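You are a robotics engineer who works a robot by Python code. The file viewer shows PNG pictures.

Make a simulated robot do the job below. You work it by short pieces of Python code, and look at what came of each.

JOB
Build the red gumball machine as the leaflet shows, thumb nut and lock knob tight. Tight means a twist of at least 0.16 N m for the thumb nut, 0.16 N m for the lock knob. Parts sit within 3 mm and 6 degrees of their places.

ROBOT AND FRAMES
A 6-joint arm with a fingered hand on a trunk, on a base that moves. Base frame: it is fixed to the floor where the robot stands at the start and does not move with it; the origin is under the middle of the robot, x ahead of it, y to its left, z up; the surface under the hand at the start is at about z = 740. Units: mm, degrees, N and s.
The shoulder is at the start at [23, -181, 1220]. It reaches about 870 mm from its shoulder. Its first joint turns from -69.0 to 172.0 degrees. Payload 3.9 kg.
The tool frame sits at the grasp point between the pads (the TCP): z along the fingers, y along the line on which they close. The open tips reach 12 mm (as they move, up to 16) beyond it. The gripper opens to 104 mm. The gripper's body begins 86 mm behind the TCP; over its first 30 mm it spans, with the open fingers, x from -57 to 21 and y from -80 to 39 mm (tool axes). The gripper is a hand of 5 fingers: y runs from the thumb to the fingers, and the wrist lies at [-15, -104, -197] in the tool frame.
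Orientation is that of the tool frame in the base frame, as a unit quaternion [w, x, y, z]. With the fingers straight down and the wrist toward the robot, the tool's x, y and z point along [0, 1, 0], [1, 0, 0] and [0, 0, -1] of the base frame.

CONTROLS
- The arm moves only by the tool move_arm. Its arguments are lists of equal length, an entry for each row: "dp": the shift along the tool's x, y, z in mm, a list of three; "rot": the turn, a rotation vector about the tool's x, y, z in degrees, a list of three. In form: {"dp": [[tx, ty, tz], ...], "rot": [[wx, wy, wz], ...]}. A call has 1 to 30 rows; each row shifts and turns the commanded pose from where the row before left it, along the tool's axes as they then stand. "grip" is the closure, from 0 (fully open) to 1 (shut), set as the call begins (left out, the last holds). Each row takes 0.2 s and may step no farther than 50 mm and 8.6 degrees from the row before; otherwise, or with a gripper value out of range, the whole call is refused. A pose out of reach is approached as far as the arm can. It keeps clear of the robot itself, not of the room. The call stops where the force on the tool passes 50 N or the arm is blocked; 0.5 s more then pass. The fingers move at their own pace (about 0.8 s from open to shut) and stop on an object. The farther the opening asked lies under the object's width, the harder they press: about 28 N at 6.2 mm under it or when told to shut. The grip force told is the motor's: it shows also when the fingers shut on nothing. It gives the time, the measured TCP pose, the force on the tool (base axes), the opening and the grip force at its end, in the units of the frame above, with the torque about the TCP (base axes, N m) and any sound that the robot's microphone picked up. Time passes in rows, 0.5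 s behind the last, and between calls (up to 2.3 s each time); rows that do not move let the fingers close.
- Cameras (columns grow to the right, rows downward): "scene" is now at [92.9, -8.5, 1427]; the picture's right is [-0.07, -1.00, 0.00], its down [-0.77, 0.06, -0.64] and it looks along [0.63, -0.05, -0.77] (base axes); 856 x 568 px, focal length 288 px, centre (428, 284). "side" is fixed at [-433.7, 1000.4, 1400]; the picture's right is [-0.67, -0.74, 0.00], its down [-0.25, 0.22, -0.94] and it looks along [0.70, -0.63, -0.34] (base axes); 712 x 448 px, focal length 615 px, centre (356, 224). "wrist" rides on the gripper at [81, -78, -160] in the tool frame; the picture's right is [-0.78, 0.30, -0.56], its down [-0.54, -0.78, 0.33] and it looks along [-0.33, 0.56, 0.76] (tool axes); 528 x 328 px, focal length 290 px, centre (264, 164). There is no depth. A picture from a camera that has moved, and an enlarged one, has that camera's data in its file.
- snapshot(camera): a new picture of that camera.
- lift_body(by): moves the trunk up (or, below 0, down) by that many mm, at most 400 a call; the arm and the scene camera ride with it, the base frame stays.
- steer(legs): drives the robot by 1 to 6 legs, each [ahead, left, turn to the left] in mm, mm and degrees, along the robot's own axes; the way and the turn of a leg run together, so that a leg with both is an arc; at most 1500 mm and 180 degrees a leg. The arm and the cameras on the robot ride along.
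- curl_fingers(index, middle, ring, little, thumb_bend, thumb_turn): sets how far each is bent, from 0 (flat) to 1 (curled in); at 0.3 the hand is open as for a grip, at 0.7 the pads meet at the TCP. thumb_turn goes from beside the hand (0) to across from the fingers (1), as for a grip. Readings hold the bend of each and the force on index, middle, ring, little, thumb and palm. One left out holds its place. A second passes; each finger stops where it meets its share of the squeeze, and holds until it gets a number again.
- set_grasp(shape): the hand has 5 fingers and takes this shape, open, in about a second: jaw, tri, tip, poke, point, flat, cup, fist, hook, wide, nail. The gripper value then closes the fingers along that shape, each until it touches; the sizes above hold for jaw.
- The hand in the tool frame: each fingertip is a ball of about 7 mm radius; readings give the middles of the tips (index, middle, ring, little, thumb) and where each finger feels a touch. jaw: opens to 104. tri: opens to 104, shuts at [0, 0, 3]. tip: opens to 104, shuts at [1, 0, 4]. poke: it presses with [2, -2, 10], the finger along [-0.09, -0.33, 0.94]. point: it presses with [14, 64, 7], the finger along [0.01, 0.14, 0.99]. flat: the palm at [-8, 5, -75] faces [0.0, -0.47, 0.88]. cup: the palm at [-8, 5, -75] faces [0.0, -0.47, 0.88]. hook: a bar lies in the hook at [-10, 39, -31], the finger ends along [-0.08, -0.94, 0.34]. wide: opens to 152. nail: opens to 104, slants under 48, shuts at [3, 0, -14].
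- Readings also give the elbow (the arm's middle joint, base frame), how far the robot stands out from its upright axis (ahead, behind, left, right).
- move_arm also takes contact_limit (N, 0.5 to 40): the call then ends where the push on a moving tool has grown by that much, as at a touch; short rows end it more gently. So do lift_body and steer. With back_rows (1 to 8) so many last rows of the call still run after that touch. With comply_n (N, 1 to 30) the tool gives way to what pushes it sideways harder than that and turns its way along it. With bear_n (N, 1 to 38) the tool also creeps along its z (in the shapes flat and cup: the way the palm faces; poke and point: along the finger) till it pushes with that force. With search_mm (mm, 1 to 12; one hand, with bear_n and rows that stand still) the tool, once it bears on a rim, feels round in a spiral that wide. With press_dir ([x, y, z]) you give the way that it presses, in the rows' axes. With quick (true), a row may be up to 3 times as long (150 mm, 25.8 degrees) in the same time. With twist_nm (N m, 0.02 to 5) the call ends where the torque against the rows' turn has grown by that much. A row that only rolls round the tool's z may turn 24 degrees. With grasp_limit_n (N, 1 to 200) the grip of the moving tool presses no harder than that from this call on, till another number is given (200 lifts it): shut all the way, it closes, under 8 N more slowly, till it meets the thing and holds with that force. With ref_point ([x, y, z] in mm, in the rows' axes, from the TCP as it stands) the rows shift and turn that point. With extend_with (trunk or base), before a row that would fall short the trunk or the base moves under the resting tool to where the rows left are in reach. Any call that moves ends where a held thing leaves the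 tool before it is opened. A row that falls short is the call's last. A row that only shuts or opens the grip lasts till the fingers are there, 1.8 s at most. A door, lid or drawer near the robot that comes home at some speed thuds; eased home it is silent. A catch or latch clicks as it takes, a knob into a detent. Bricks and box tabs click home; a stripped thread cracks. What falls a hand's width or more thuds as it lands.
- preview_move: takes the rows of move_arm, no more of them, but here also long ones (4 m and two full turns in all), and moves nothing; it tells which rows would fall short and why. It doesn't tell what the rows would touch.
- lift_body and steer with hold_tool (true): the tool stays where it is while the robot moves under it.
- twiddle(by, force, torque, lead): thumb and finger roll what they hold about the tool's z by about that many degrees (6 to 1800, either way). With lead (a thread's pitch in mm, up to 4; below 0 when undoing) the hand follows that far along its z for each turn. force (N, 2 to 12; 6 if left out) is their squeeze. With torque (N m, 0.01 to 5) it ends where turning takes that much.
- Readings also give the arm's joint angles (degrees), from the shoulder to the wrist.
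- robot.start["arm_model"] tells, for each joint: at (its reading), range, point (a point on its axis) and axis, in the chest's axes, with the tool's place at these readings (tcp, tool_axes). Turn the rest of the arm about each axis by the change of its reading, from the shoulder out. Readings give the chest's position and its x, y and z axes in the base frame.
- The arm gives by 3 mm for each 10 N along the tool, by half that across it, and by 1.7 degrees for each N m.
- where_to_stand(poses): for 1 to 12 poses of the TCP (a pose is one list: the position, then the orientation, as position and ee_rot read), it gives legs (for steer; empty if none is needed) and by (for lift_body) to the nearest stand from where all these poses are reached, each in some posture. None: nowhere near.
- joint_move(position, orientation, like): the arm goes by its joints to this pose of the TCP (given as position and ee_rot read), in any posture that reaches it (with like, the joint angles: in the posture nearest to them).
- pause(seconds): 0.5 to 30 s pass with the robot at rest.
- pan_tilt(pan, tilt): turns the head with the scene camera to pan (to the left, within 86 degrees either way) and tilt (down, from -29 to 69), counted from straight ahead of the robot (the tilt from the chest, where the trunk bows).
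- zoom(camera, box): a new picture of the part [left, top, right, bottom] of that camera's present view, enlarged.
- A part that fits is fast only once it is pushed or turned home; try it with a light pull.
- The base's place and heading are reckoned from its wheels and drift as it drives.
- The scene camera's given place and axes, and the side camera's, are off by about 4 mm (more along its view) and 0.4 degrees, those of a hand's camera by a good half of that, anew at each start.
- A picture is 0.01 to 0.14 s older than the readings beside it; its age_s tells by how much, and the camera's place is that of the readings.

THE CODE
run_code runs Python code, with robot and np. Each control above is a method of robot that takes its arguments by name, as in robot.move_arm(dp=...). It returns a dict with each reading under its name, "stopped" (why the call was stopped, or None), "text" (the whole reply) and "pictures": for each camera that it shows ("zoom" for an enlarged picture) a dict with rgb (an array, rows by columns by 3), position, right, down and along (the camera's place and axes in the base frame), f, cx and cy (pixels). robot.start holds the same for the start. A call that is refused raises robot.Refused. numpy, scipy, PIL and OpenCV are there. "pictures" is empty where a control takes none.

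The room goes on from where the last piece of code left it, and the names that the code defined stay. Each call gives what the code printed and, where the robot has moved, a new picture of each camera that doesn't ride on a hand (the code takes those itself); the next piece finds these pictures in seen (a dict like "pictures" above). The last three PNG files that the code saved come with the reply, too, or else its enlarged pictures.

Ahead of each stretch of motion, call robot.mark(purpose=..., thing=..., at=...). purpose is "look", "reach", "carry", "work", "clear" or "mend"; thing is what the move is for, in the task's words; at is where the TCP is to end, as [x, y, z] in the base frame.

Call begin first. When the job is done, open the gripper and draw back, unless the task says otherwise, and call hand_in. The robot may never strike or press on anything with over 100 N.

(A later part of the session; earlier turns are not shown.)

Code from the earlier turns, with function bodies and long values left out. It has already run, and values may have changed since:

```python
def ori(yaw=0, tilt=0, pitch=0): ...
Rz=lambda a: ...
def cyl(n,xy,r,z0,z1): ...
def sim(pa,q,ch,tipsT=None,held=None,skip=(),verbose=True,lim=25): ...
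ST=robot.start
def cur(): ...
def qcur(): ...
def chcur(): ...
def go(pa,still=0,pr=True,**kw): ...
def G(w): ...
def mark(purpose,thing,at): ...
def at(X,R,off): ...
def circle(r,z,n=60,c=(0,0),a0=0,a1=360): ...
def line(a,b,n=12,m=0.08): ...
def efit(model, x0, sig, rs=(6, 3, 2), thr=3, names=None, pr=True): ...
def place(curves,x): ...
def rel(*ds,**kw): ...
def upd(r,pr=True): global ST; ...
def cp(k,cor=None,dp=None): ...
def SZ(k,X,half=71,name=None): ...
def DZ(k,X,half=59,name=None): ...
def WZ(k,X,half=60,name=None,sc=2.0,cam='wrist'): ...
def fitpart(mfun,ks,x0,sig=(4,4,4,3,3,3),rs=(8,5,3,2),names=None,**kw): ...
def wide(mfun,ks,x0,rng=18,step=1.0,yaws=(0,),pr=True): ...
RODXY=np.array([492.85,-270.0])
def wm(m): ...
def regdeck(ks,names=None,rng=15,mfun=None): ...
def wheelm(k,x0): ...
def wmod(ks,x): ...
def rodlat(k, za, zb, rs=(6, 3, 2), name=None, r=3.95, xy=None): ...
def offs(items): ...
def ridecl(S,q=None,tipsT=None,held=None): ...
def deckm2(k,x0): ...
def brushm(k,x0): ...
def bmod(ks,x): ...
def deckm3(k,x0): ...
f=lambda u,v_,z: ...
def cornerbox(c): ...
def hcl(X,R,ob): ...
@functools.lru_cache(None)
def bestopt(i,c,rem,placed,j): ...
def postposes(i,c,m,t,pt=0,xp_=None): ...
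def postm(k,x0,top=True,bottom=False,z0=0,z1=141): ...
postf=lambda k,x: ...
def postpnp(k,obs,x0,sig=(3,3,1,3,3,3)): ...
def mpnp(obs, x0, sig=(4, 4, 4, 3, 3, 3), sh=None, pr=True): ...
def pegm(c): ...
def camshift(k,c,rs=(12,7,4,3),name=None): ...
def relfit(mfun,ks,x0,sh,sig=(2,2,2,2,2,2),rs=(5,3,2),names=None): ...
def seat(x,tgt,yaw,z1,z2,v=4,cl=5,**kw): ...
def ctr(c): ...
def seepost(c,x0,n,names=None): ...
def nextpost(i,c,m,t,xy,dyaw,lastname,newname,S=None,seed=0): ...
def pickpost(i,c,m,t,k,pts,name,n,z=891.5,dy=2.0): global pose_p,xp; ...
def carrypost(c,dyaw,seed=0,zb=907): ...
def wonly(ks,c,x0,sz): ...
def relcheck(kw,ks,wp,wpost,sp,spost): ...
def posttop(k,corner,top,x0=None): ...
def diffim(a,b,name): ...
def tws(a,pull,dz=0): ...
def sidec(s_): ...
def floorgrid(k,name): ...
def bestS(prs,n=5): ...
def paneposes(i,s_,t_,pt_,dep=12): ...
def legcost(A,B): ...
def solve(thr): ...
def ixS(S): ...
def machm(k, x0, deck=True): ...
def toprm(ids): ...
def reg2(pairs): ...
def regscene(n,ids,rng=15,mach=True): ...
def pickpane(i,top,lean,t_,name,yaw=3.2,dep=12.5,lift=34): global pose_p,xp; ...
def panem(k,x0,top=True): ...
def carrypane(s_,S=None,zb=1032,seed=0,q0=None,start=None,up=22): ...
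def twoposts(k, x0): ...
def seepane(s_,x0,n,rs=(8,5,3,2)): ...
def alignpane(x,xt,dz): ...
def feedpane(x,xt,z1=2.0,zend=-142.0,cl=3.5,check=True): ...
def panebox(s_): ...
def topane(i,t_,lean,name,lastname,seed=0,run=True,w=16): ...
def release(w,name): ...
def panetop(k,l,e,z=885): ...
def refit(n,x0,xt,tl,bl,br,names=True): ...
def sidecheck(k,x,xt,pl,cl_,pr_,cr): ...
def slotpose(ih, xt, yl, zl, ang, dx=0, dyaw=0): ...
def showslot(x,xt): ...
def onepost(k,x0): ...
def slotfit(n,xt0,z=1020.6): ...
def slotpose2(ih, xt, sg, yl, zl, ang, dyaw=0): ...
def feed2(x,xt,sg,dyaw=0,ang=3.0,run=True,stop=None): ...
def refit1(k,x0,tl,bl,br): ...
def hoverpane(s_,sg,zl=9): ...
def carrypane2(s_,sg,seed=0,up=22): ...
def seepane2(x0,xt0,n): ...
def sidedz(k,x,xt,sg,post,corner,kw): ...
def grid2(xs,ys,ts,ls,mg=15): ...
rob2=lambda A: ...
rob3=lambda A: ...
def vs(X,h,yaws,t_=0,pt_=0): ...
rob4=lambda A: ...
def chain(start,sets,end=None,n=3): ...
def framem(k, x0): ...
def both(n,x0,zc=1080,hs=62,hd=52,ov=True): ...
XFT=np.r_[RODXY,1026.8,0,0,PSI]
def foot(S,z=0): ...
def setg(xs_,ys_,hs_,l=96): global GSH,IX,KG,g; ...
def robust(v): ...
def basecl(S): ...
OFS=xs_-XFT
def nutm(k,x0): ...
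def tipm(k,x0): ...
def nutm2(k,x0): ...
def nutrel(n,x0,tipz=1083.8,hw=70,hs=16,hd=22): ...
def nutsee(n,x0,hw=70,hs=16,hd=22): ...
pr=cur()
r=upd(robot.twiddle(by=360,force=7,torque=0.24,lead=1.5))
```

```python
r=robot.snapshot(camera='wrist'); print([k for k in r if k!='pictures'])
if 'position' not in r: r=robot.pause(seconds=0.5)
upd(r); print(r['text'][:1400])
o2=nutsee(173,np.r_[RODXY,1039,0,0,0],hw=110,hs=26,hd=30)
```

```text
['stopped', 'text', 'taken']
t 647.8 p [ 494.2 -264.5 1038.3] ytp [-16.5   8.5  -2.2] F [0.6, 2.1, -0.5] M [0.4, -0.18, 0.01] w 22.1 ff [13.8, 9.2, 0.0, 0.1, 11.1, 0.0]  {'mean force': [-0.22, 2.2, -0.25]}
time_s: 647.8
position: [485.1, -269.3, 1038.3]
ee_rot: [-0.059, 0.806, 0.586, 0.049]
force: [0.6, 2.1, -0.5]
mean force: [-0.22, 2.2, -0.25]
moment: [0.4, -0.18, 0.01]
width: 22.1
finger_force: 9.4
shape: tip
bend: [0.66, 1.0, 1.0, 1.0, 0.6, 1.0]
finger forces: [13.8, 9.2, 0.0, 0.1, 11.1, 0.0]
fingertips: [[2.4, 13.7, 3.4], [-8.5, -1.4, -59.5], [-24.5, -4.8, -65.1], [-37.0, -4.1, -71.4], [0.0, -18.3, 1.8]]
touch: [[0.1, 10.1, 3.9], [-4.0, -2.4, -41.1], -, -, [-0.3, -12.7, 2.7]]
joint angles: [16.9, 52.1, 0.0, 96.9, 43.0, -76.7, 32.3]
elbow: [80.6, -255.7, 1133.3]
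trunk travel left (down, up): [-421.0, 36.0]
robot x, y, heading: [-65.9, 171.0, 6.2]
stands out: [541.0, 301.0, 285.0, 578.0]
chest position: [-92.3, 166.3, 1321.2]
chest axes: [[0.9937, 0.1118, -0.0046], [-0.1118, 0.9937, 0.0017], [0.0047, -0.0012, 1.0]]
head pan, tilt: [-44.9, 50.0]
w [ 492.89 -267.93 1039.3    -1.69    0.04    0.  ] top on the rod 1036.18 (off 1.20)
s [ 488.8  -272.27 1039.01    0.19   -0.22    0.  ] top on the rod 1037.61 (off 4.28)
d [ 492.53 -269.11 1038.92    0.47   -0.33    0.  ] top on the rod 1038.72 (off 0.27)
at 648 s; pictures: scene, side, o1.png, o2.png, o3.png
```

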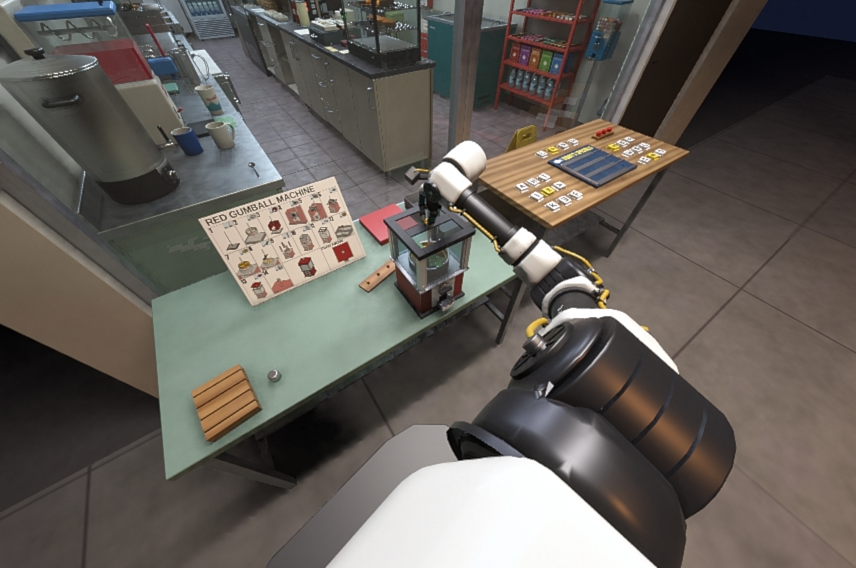

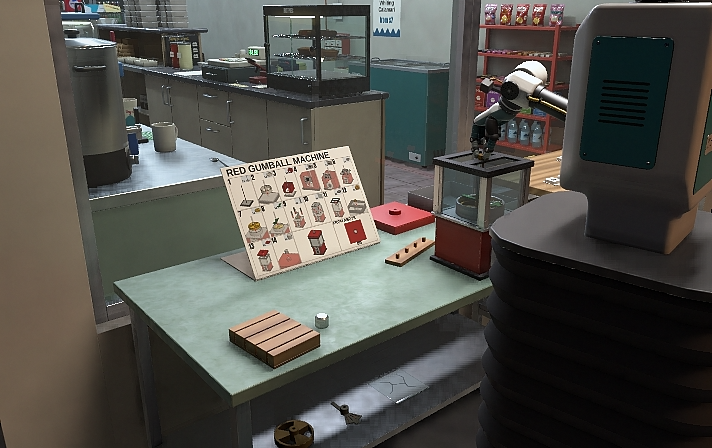

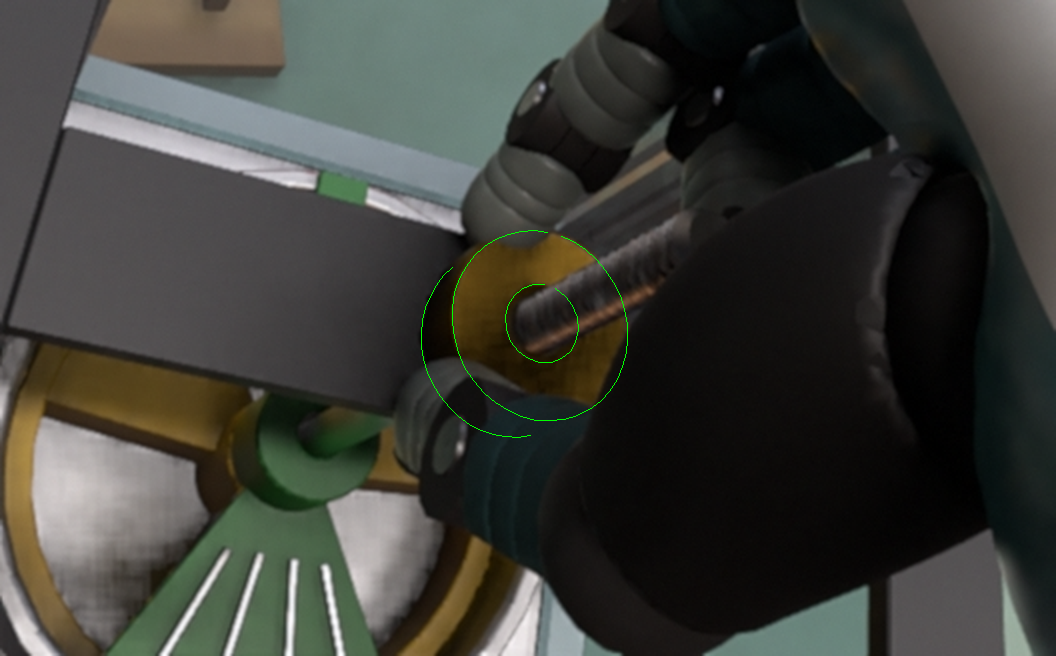

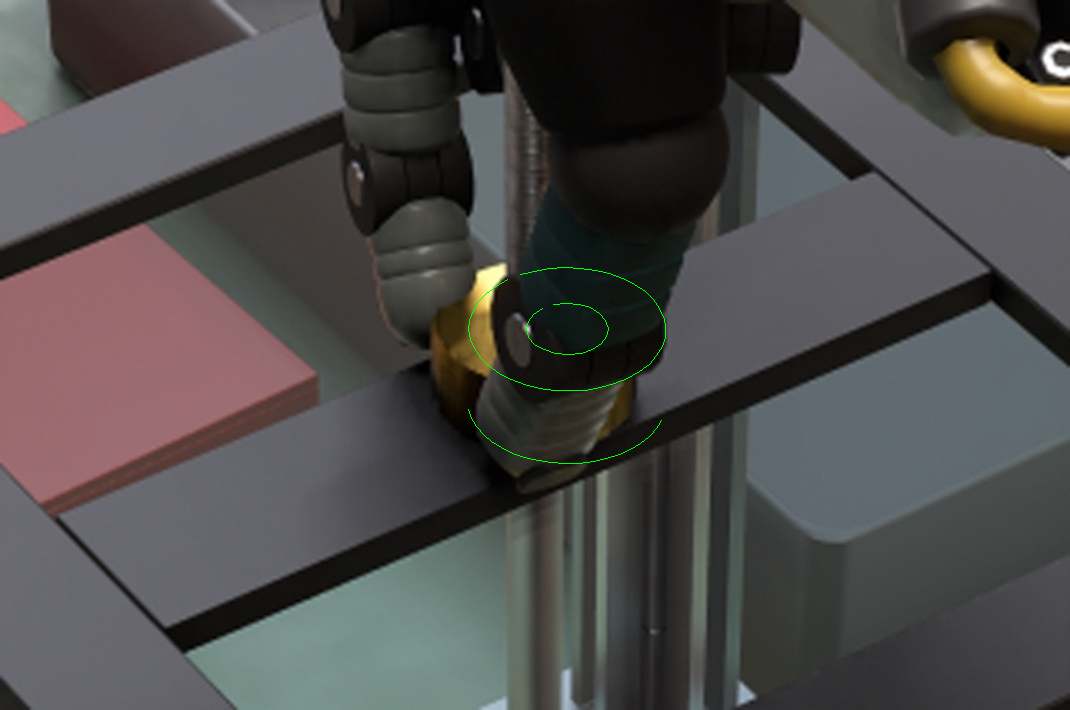

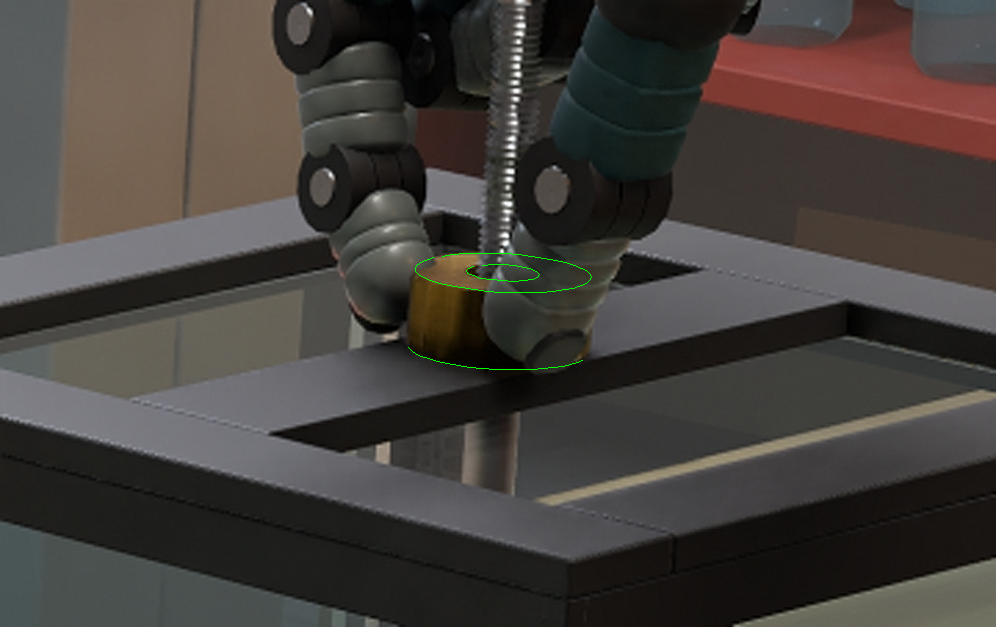

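```python
NOFF=np.array([0,-1.5,3.5]); NC=np.array([492.3,-269.7,1034.2])
def around(c,a0,a1,tilt,step,off=None,pitch=0,dz=0):
    n=int(np.ceil(abs(a1-a0)/step)); aa=np.linspace(a0,a1,n+1); RR=np.array([ori(a,tilt,pitch) for a in aa]); off=NOFF if off is None else off
    return np.array([at(c+[0,0,dz*i/n],R,off) for i,R in enumerate(RR)]),RR
pb=around(NC,-10,20,11,6); mark('mend','thumb nut',pb[0][-1])
p0,R0=cur(); Rm_=ori(-16,10,-1); pa=(np.vstack([p0,(p0+at(NC,Rm_,NOFF))/2,at(NC,Rm_,NOFF),pb[0]]),np.concatenate([[R0,ori(-16.3,9.2,-1.6),Rm_],pb[1]]))
sim(pa,qcur(),chcur()); print(pa[0].round(1))
r=go(pa,grip=G(38)); print(ST.get('touch'),np.round(ST['fingertips'],1).tolist())
o2=nutsee(174,np.r_[RODXY,1038.8,0,0,0],hw=100,hs=26,hd=30)
SZ('s174f',[*RODXY,1020],half=60); xs_=fitpart(framem,['s174f'],XFT+OFS,(1,1,1,2,2,2),rs=(8,5,3,2)); print(xs_-XFT-OFS)
```

```text
rows 8 err 0.0 dq 9 |q6| 68 self 171 marg [ 79.  75.  47.  91.  37. 139.] end [ 27.  55.  80.  73. -78. -16.] {'arm': {}}
[[ 494.2 -264.5 1038.3]
 [ 493.9 -267.6 1038. ]
 [ 493.6 -270.7 1037.6]
 [ 493.7 -270.6 1037.6]
 [ 493.7 -270.5 1037.6]
 [ 493.8 -270.3 1037.6]
 [ 493.9 -270.2 1037.6]
 [ 493.9 -270.  1037.6]
 [ 493.9 -269.8 1037.6]]
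t 650.7 p [ 492.8 -272.2 1037.3] ytp [20.4 10.7 -0.3] F [0.0, 0.4, 0.9] M [-0.02, 0.01, -0.01] w 39.9 ff [0.0, 0.0, 0.1, 0.0, 0.0, 0.1]  
None [[1.0, 25.8, 4.2], [-9.2, -4.1, -46.6], [-24.7, -6.5, -55.5], [-36.0, -8.5, -61.9], [0.3, -27.3, 3.3]]
w [ 493.7  -270.33 1039.58    0.21   -0.81   -0.  ] top on the rod 1041.28 (off 0.18)
s [ 492.84 -270.07 1038.69   -0.     -0.33   -0.  ] top on the rod 1038.71 (off 0.06)
d [ 492.78 -269.59 1038.78   -0.05   -0.02    0.  ] top on the rod 1038.69 (off 0.18)
fit [ 490.83 -268.57 1029.      0.06   -0.1    -3.25] sd [0.39 0.28 0.4  0.08 0.07 0.06] n 97 inl 0.91
[ 1.11  0.15 -0.13  0.01  0.03  0.08]
at 651 s; pictures: scene, side, o1.png, o2.png, o3.png
```

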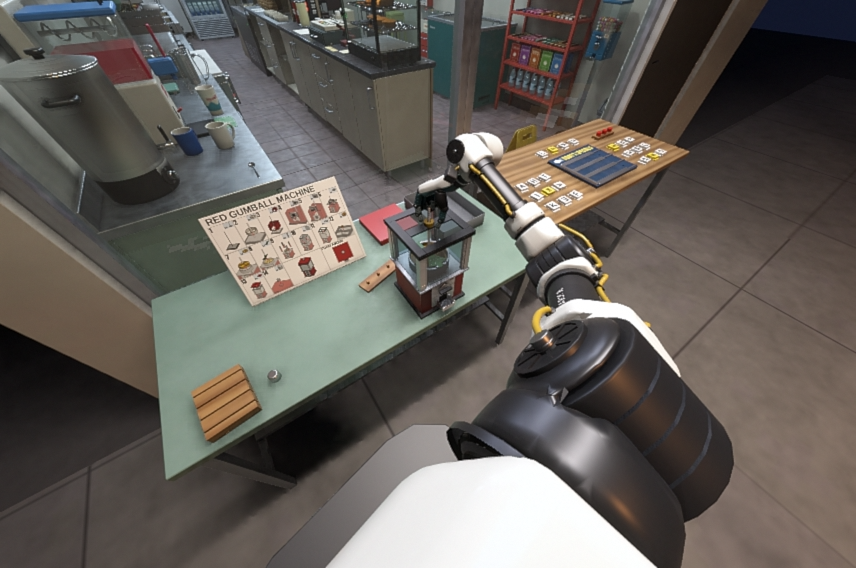

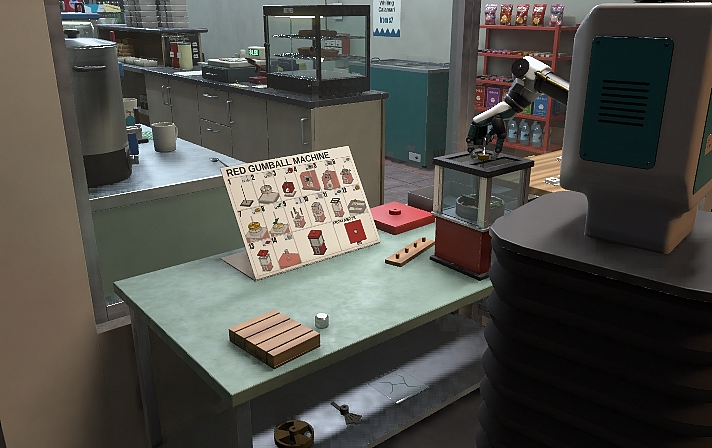

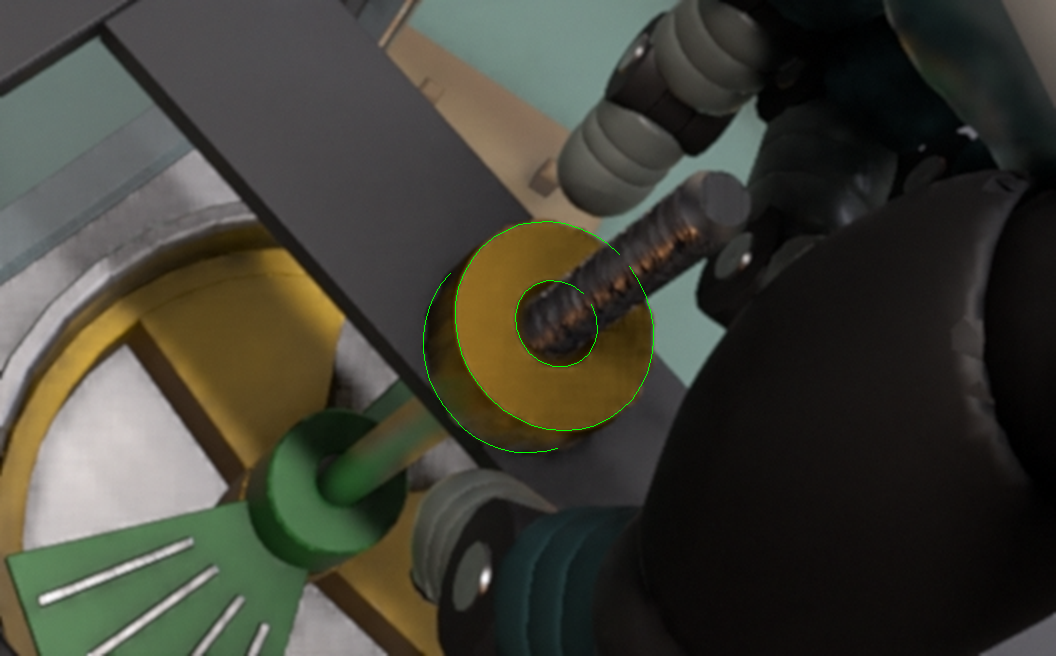

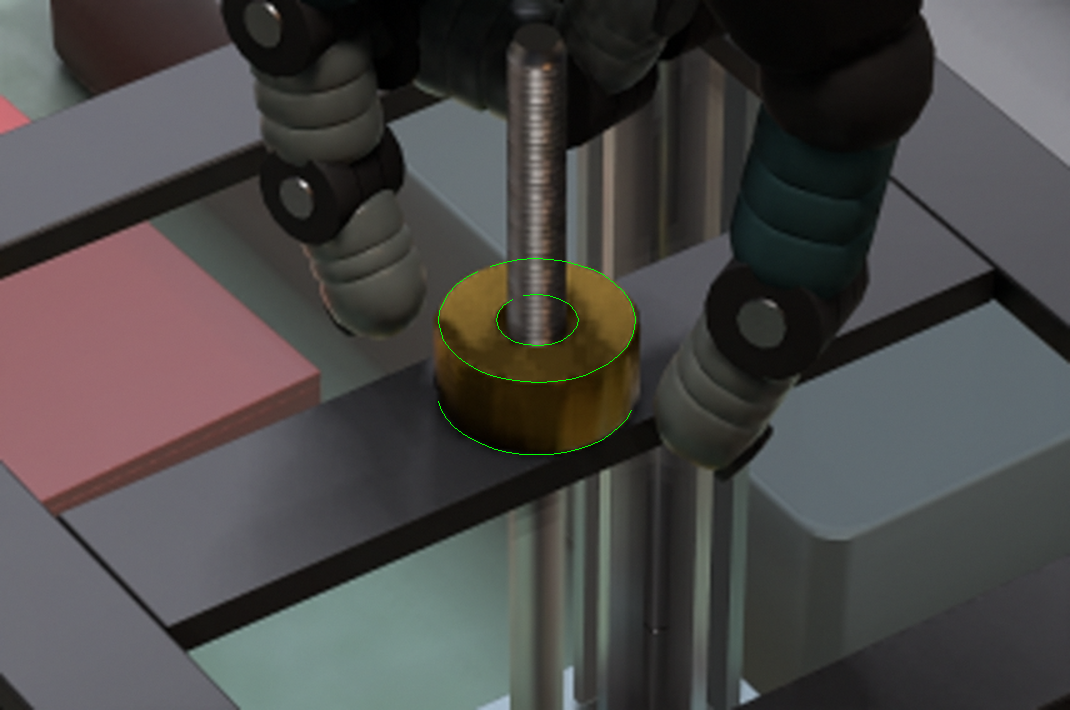

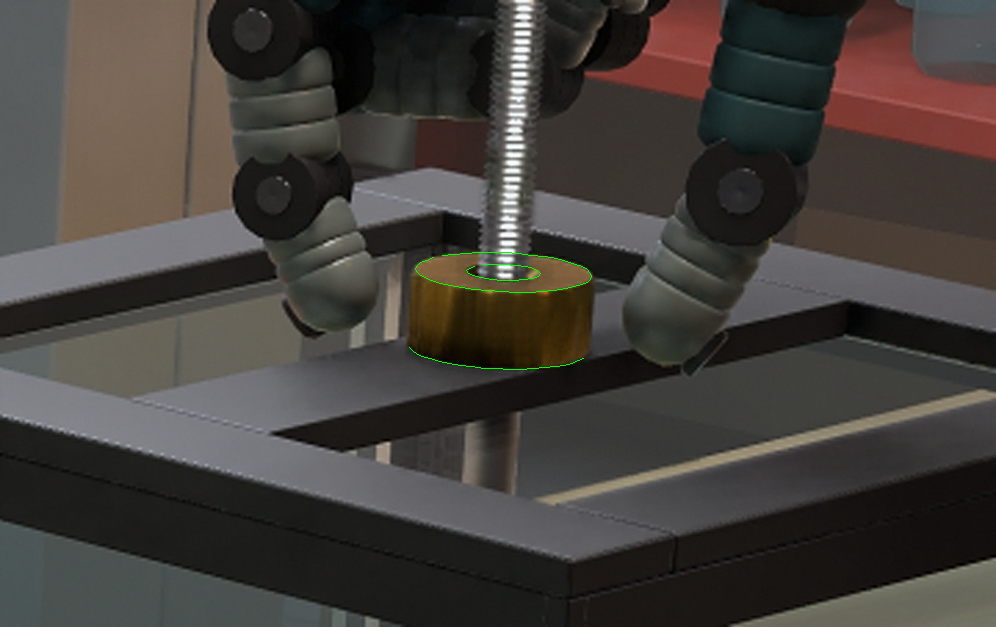

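```python
mark('work','thumb nut',cur()[0])
r=upd(robot.move_arm(dp=[[2,0.8,0]]+[[0,0,0]]*5,rot=[[0,0,0]]*6,grip=1.0,grasp_limit_n=22)); print(ST.get('touch'),np.round(ST['fingertips'],1).tolist())
WZ('w175',[*RODXY,1036],half=100,name='a.png'); DZ('d175',[*RODXY,1036],half=20,name='b.png'); SZ('s175',[*RODXY,1036],half=14,name='c.png')
```

```text
t 653.0 p [ 494.8 -270.4 1037.6] ytp [20.  10.6 -0.4] F [0.2, -2.3, -2.0] M [-0.01, -0.05, -0.15] w 20.7 ff [19.5, 0.0, 0.1, 0.1, 19.6, 0.0]  {'mean force': [0.01, -0.56, -0.2]}
[[2.7, 12.1, 3.4], None, None, None, [-0.1, -14.3, 2.0]] [[1.7, 15.7, 3.7], [-7.8, -3.3, -58.0], [-24.6, -6.2, -63.8], [-35.6, -5.5, -70.4], [1.4, -19.5, 3.4]]
at 653 s; pictures: scene, side, a.png, b.png, c.png
```

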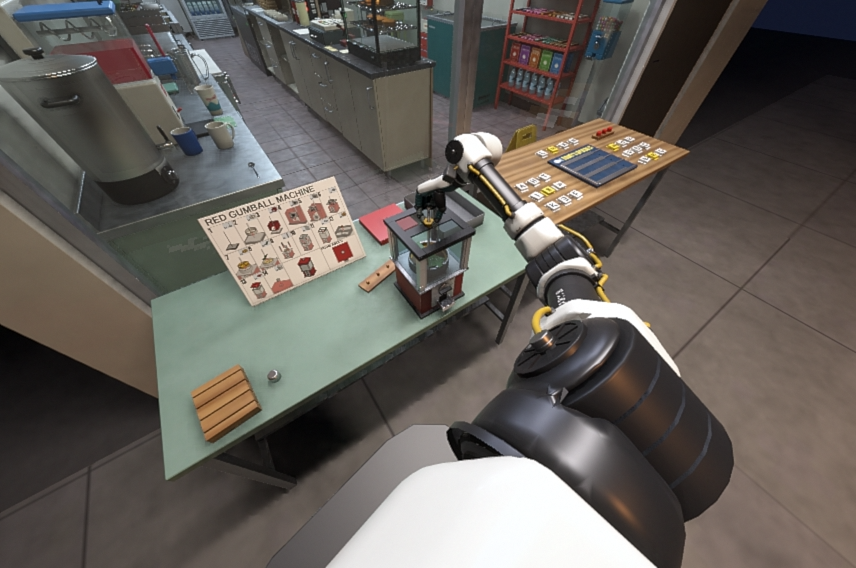

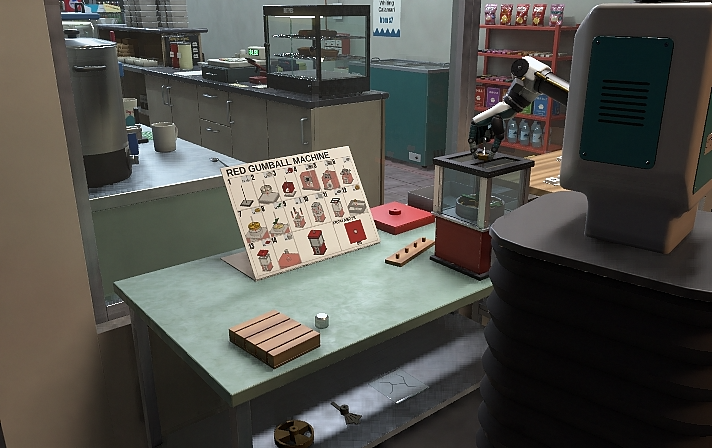

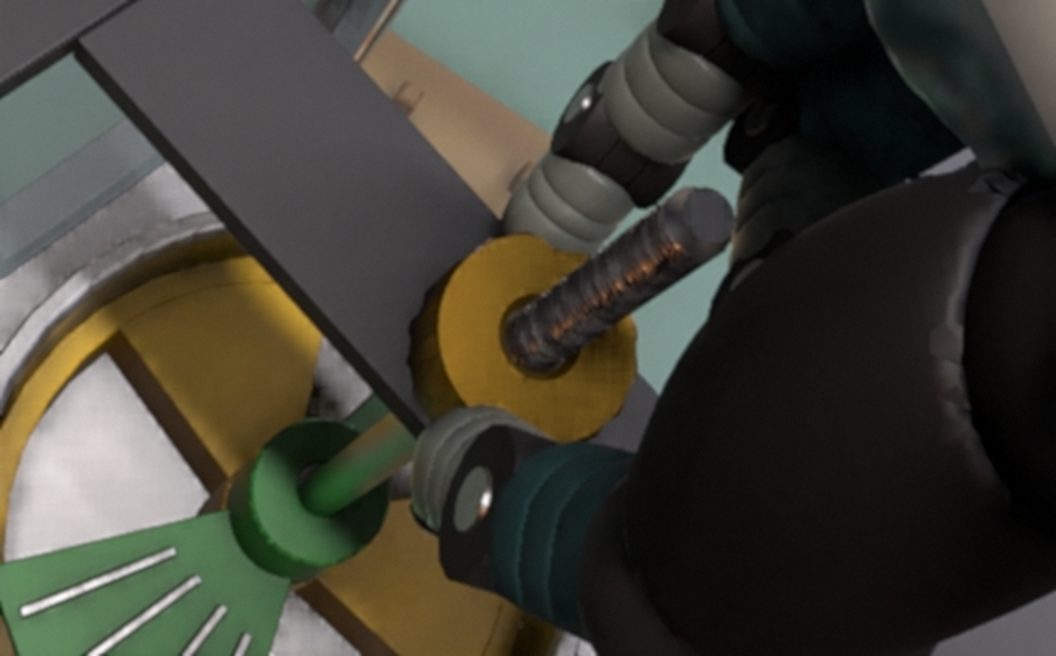

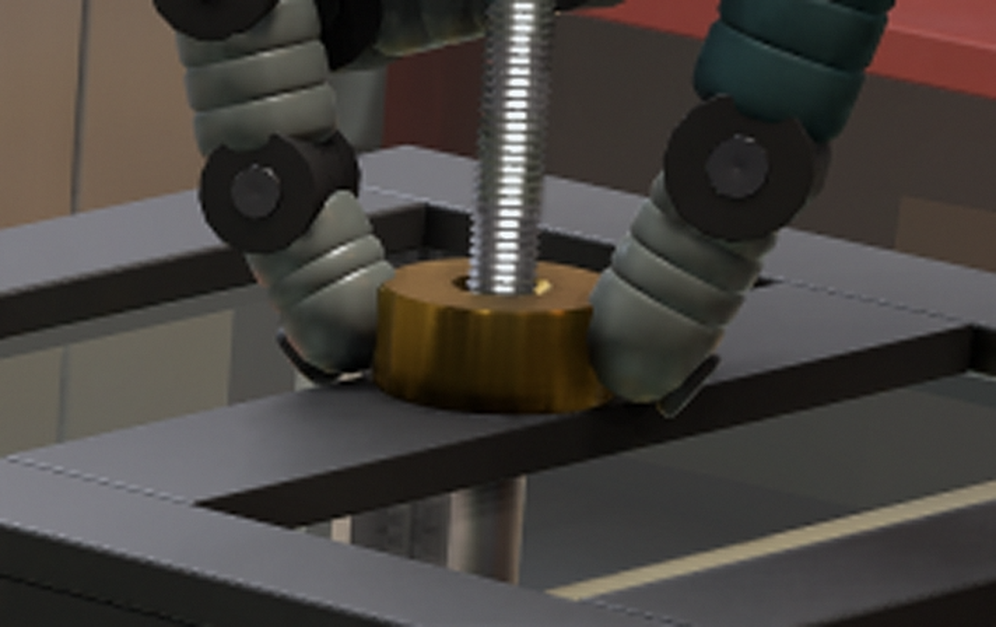

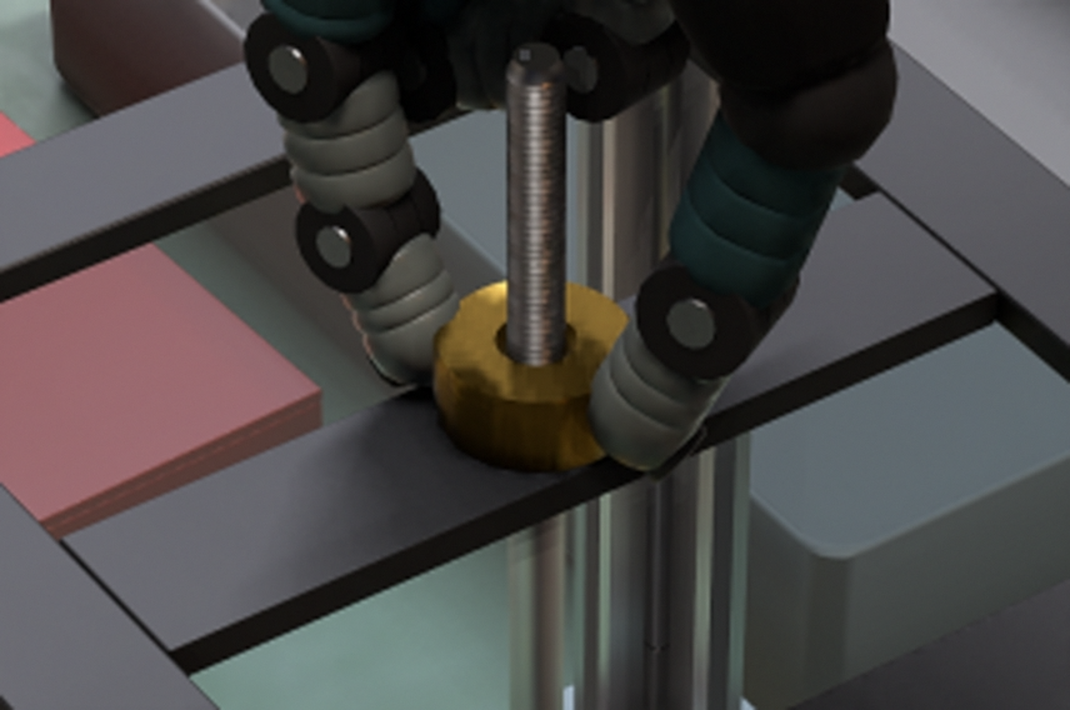

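```python
def turn(deg,step,c,**kw):
    p0,R0=cur(); n=int(np.ceil(abs(deg)/step)); Q=[Rz(a) for a in np.linspace(0,deg,n+1)]; c=np.r_[c[:2],p0[2]]
    return go((np.array([c+q@(p0-c) for q in Q]),np.array([q@R0 for q in Q])),**kw)
RC=np.array([492.9,-269.9])
r=turn(-44,2,RC,twist_nm=0.33); print(ST.get('touch'),np.round(ST['fingertips'],1).tolist()); print(r['stopped'], r['text'][-200:])
WZ('w176',[*RODXY,1036],half=100,name='a.png'); DZ('d176',[*RODXY,1036],half=20,name='b.png'); SZ('s176',[*RODXY,1036],half=14,name='c.png')
```

```text
t 657.2 p [ 494.3 -270.  1037.9] ytp [-5.  10.9 -0.6] F [-2.2, -2.3, -0.9] M [0.03, -0.05, 0.32] w 20.1 ff [22.0, 0.0, 0.0, 0.0, 24.1, 0.1] STOP:stopped in row 14: the torque grew by the amount asked; the commanded pose is now the measured one 
[[3.4, 11.7, 3.6], None, None, None, [-1.4, -15.5, 2.6]] [[4.0, 15.6, 4.4], [-8.1, -2.9, -59.2], [-24.9, -5.5, -65.5], [-37.1, -5.9, -70.9], [-2.6, -19.1, 1.8]]
stopped in row 14: the torque grew by the amount asked; the commanded pose is now the measured one 7, 0.1117, -0.0044], [-0.1117, 0.9937, 0.0024], [0.0047, -0.0019, 1.0]]
head pan, tilt: [-44.9, 50.0]
stopped in row 14: the torque grew by the amount asked; the commanded pose is now the measured one
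at 657 s; pictures: scene, side, a.png, b.png, c.png
```

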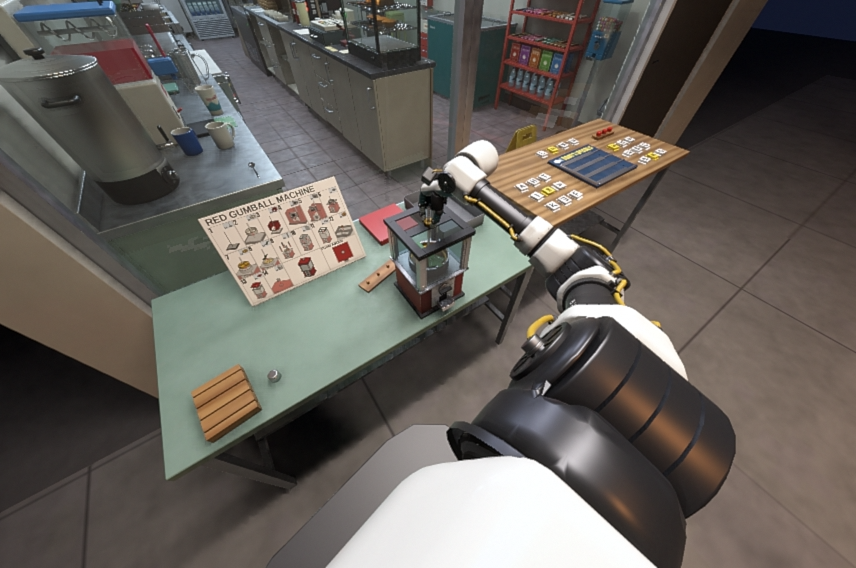

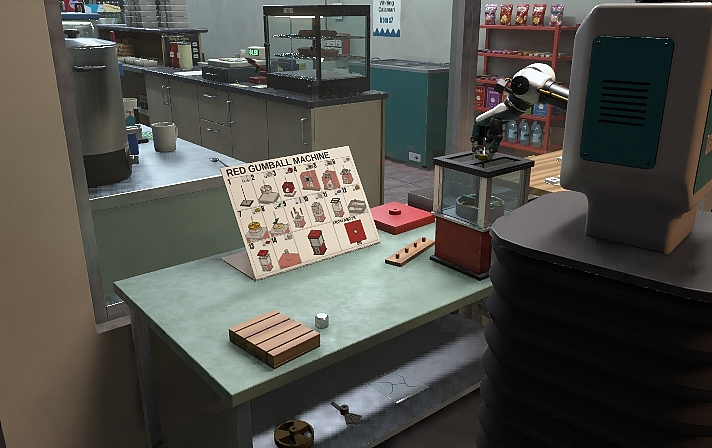

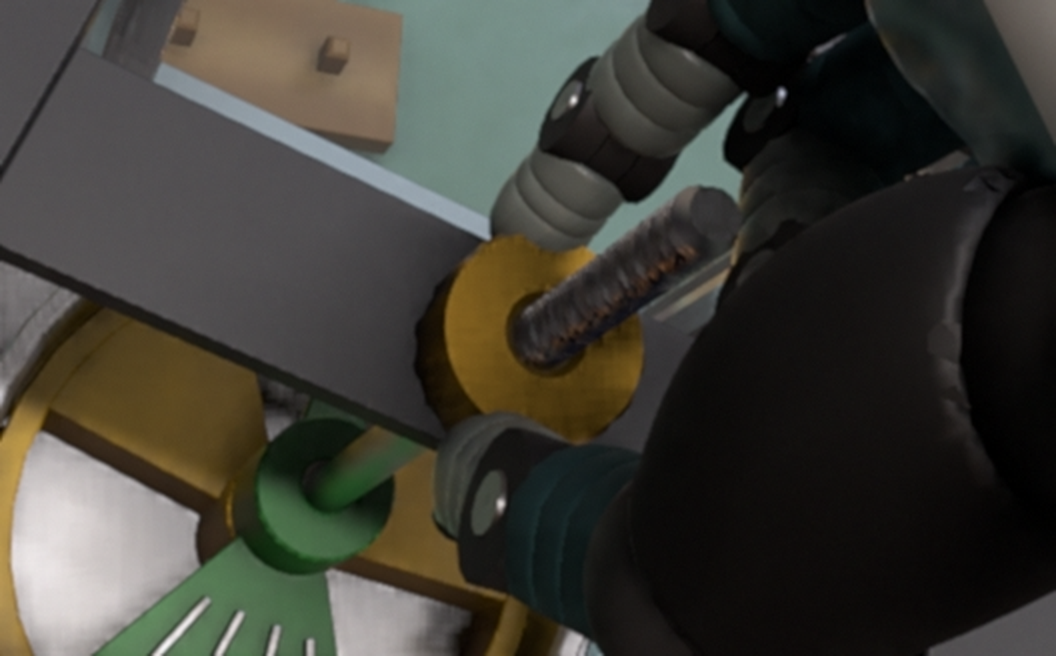

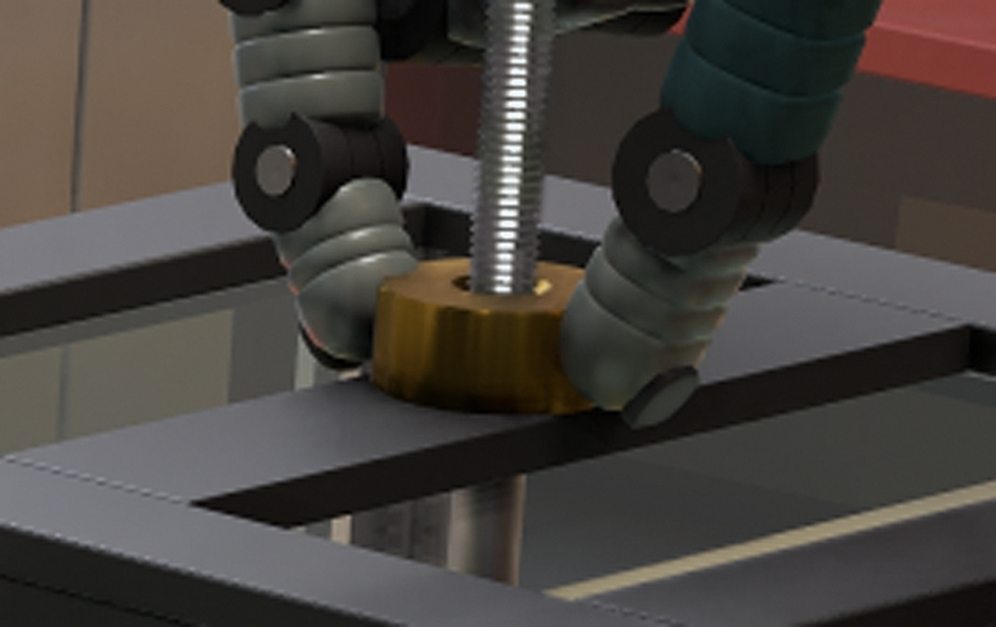

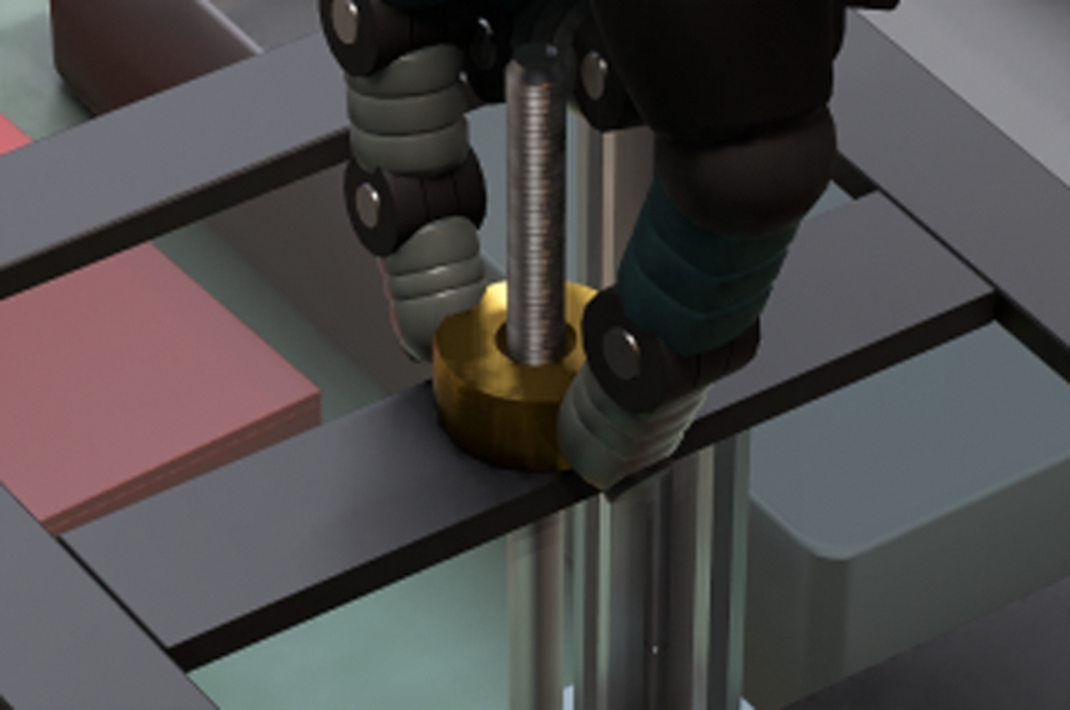

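```python
cyl('nuton',RODXY,14,1026,1039)
print([k for k in ST if k not in robot.start])
LID=np.array([880,-348.5,766,0,0,-0.6])
DZ('d177',LID[:3],half=40,name='a.png'); SZ('s177',LID[:3],half=36,name='b.png')
```

```text
['touch', "joints allow a turn about the tool's z of", 'stopped in row 14', '_ep']
at 657 s; pictures: a.png, b.png
```

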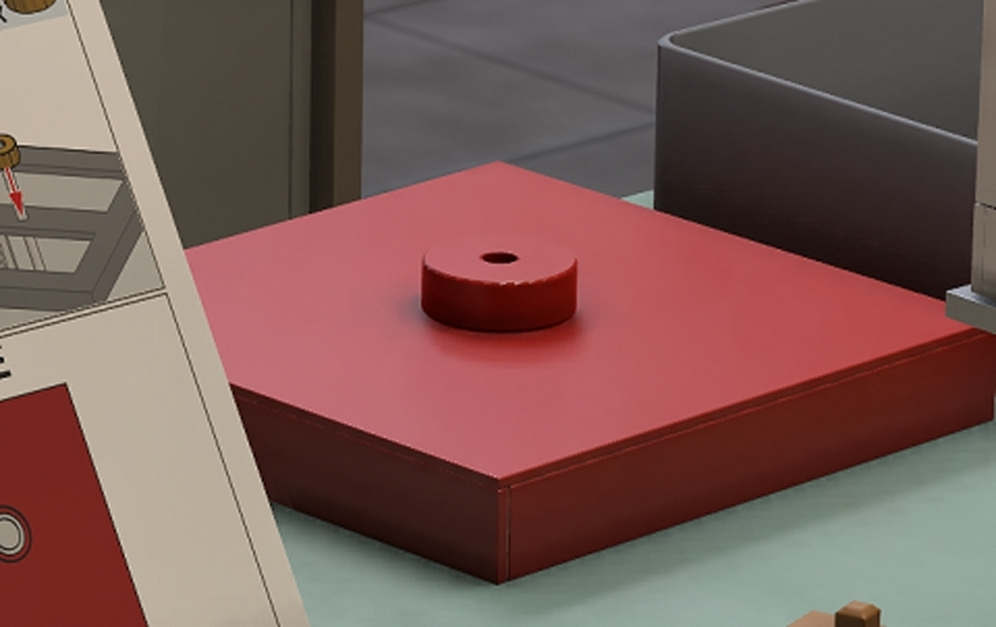

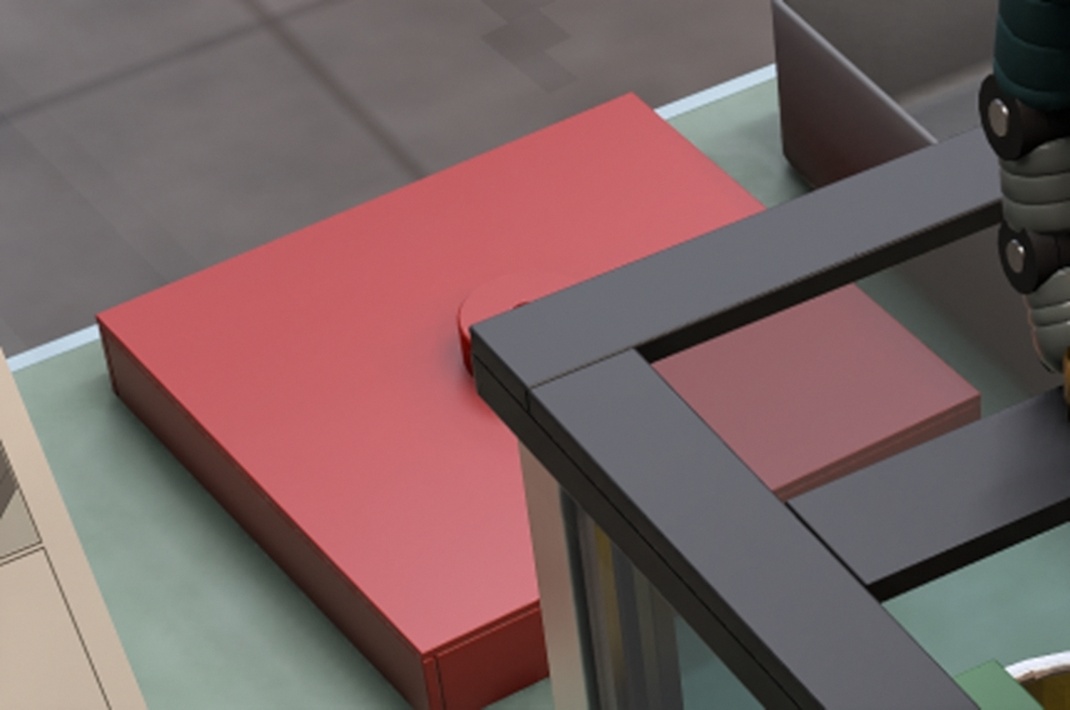

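```python
def lidcurves(c,LH,HL,RB,HB,RH):
    L=[]; V=np.array([[1,1],[-1,1],[-1,-1],[1,-1]])*LH
    for j in range(4):
        m_=(V[j]+V[(j+1)%4])/2; L.append(line([*V[j],0],[*V[(j+1)%4],0],12,.05))
        if (c[:2]-m_)@m_>0: L.append(line([*V[j],-HL],[*V[(j+1)%4],-HL],12,.05))
    a=np.degrees(np.arctan2(c[1],c[0])); L+=[circle(RB,HB,24),circle(RB,0,12,a0=a-75,a1=a+85),circle(RH,HB,14)]
    return L
for k,nm in (('d177','o1.png'),('s177','o2.png'),('w160','o3.png')):
    c=cp(k)['position']-LID[:3]
    f0=lambda k,x:lidcurves(c,91,26,20,12.6,5); x=wide(f0,[k],LID,8)
    y=efit(lambda y:{k:place(lidcurves(c,*y[3:]),np.r_[y[:2],766,0,0,y[2]])},[x[0],x[1],-0.6,91,26,20,12.6,5],[3,3,1,2,1,1,1.5,.5],rs=(8,5,3,2),names={k:nm})
```

```text
wide [ 882.  -351.5  766.     0.     0.    -0.6] score 2.07 next 1.77
fit [ 881.74 -350.48   -0.45   91.28   27.69   19.24   14.13    4.51] sd [0.09 0.1  0.08 0.09 0.09 0.1  0.08 0.13] n 95 inl 0.94
wide [ 881.  -348.5  766.     0.     0.    -0.6] score 1.60 next 1.04
fit [ 880.79 -348.55   -0.38   91.17   27.93   19.22   13.87    5.49] sd [0.09 0.06 0.05 0.05 0.22 0.16 0.27 0.34] n 65 inl 0.92
wide [ 879.  -347.5  766.     0.     0.    -0.6] score 3.10 next 2.77
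fit [ 878.05 -347.19   -0.39   90.98   24.9    19.06   14.73    3.63] sd [0.26 0.16 0.18 0.16 1.12 0.26 0.67 0.29] n 109 inl 0.99
at 657 s; pictures: o1.png, o2.png, o3.png
```

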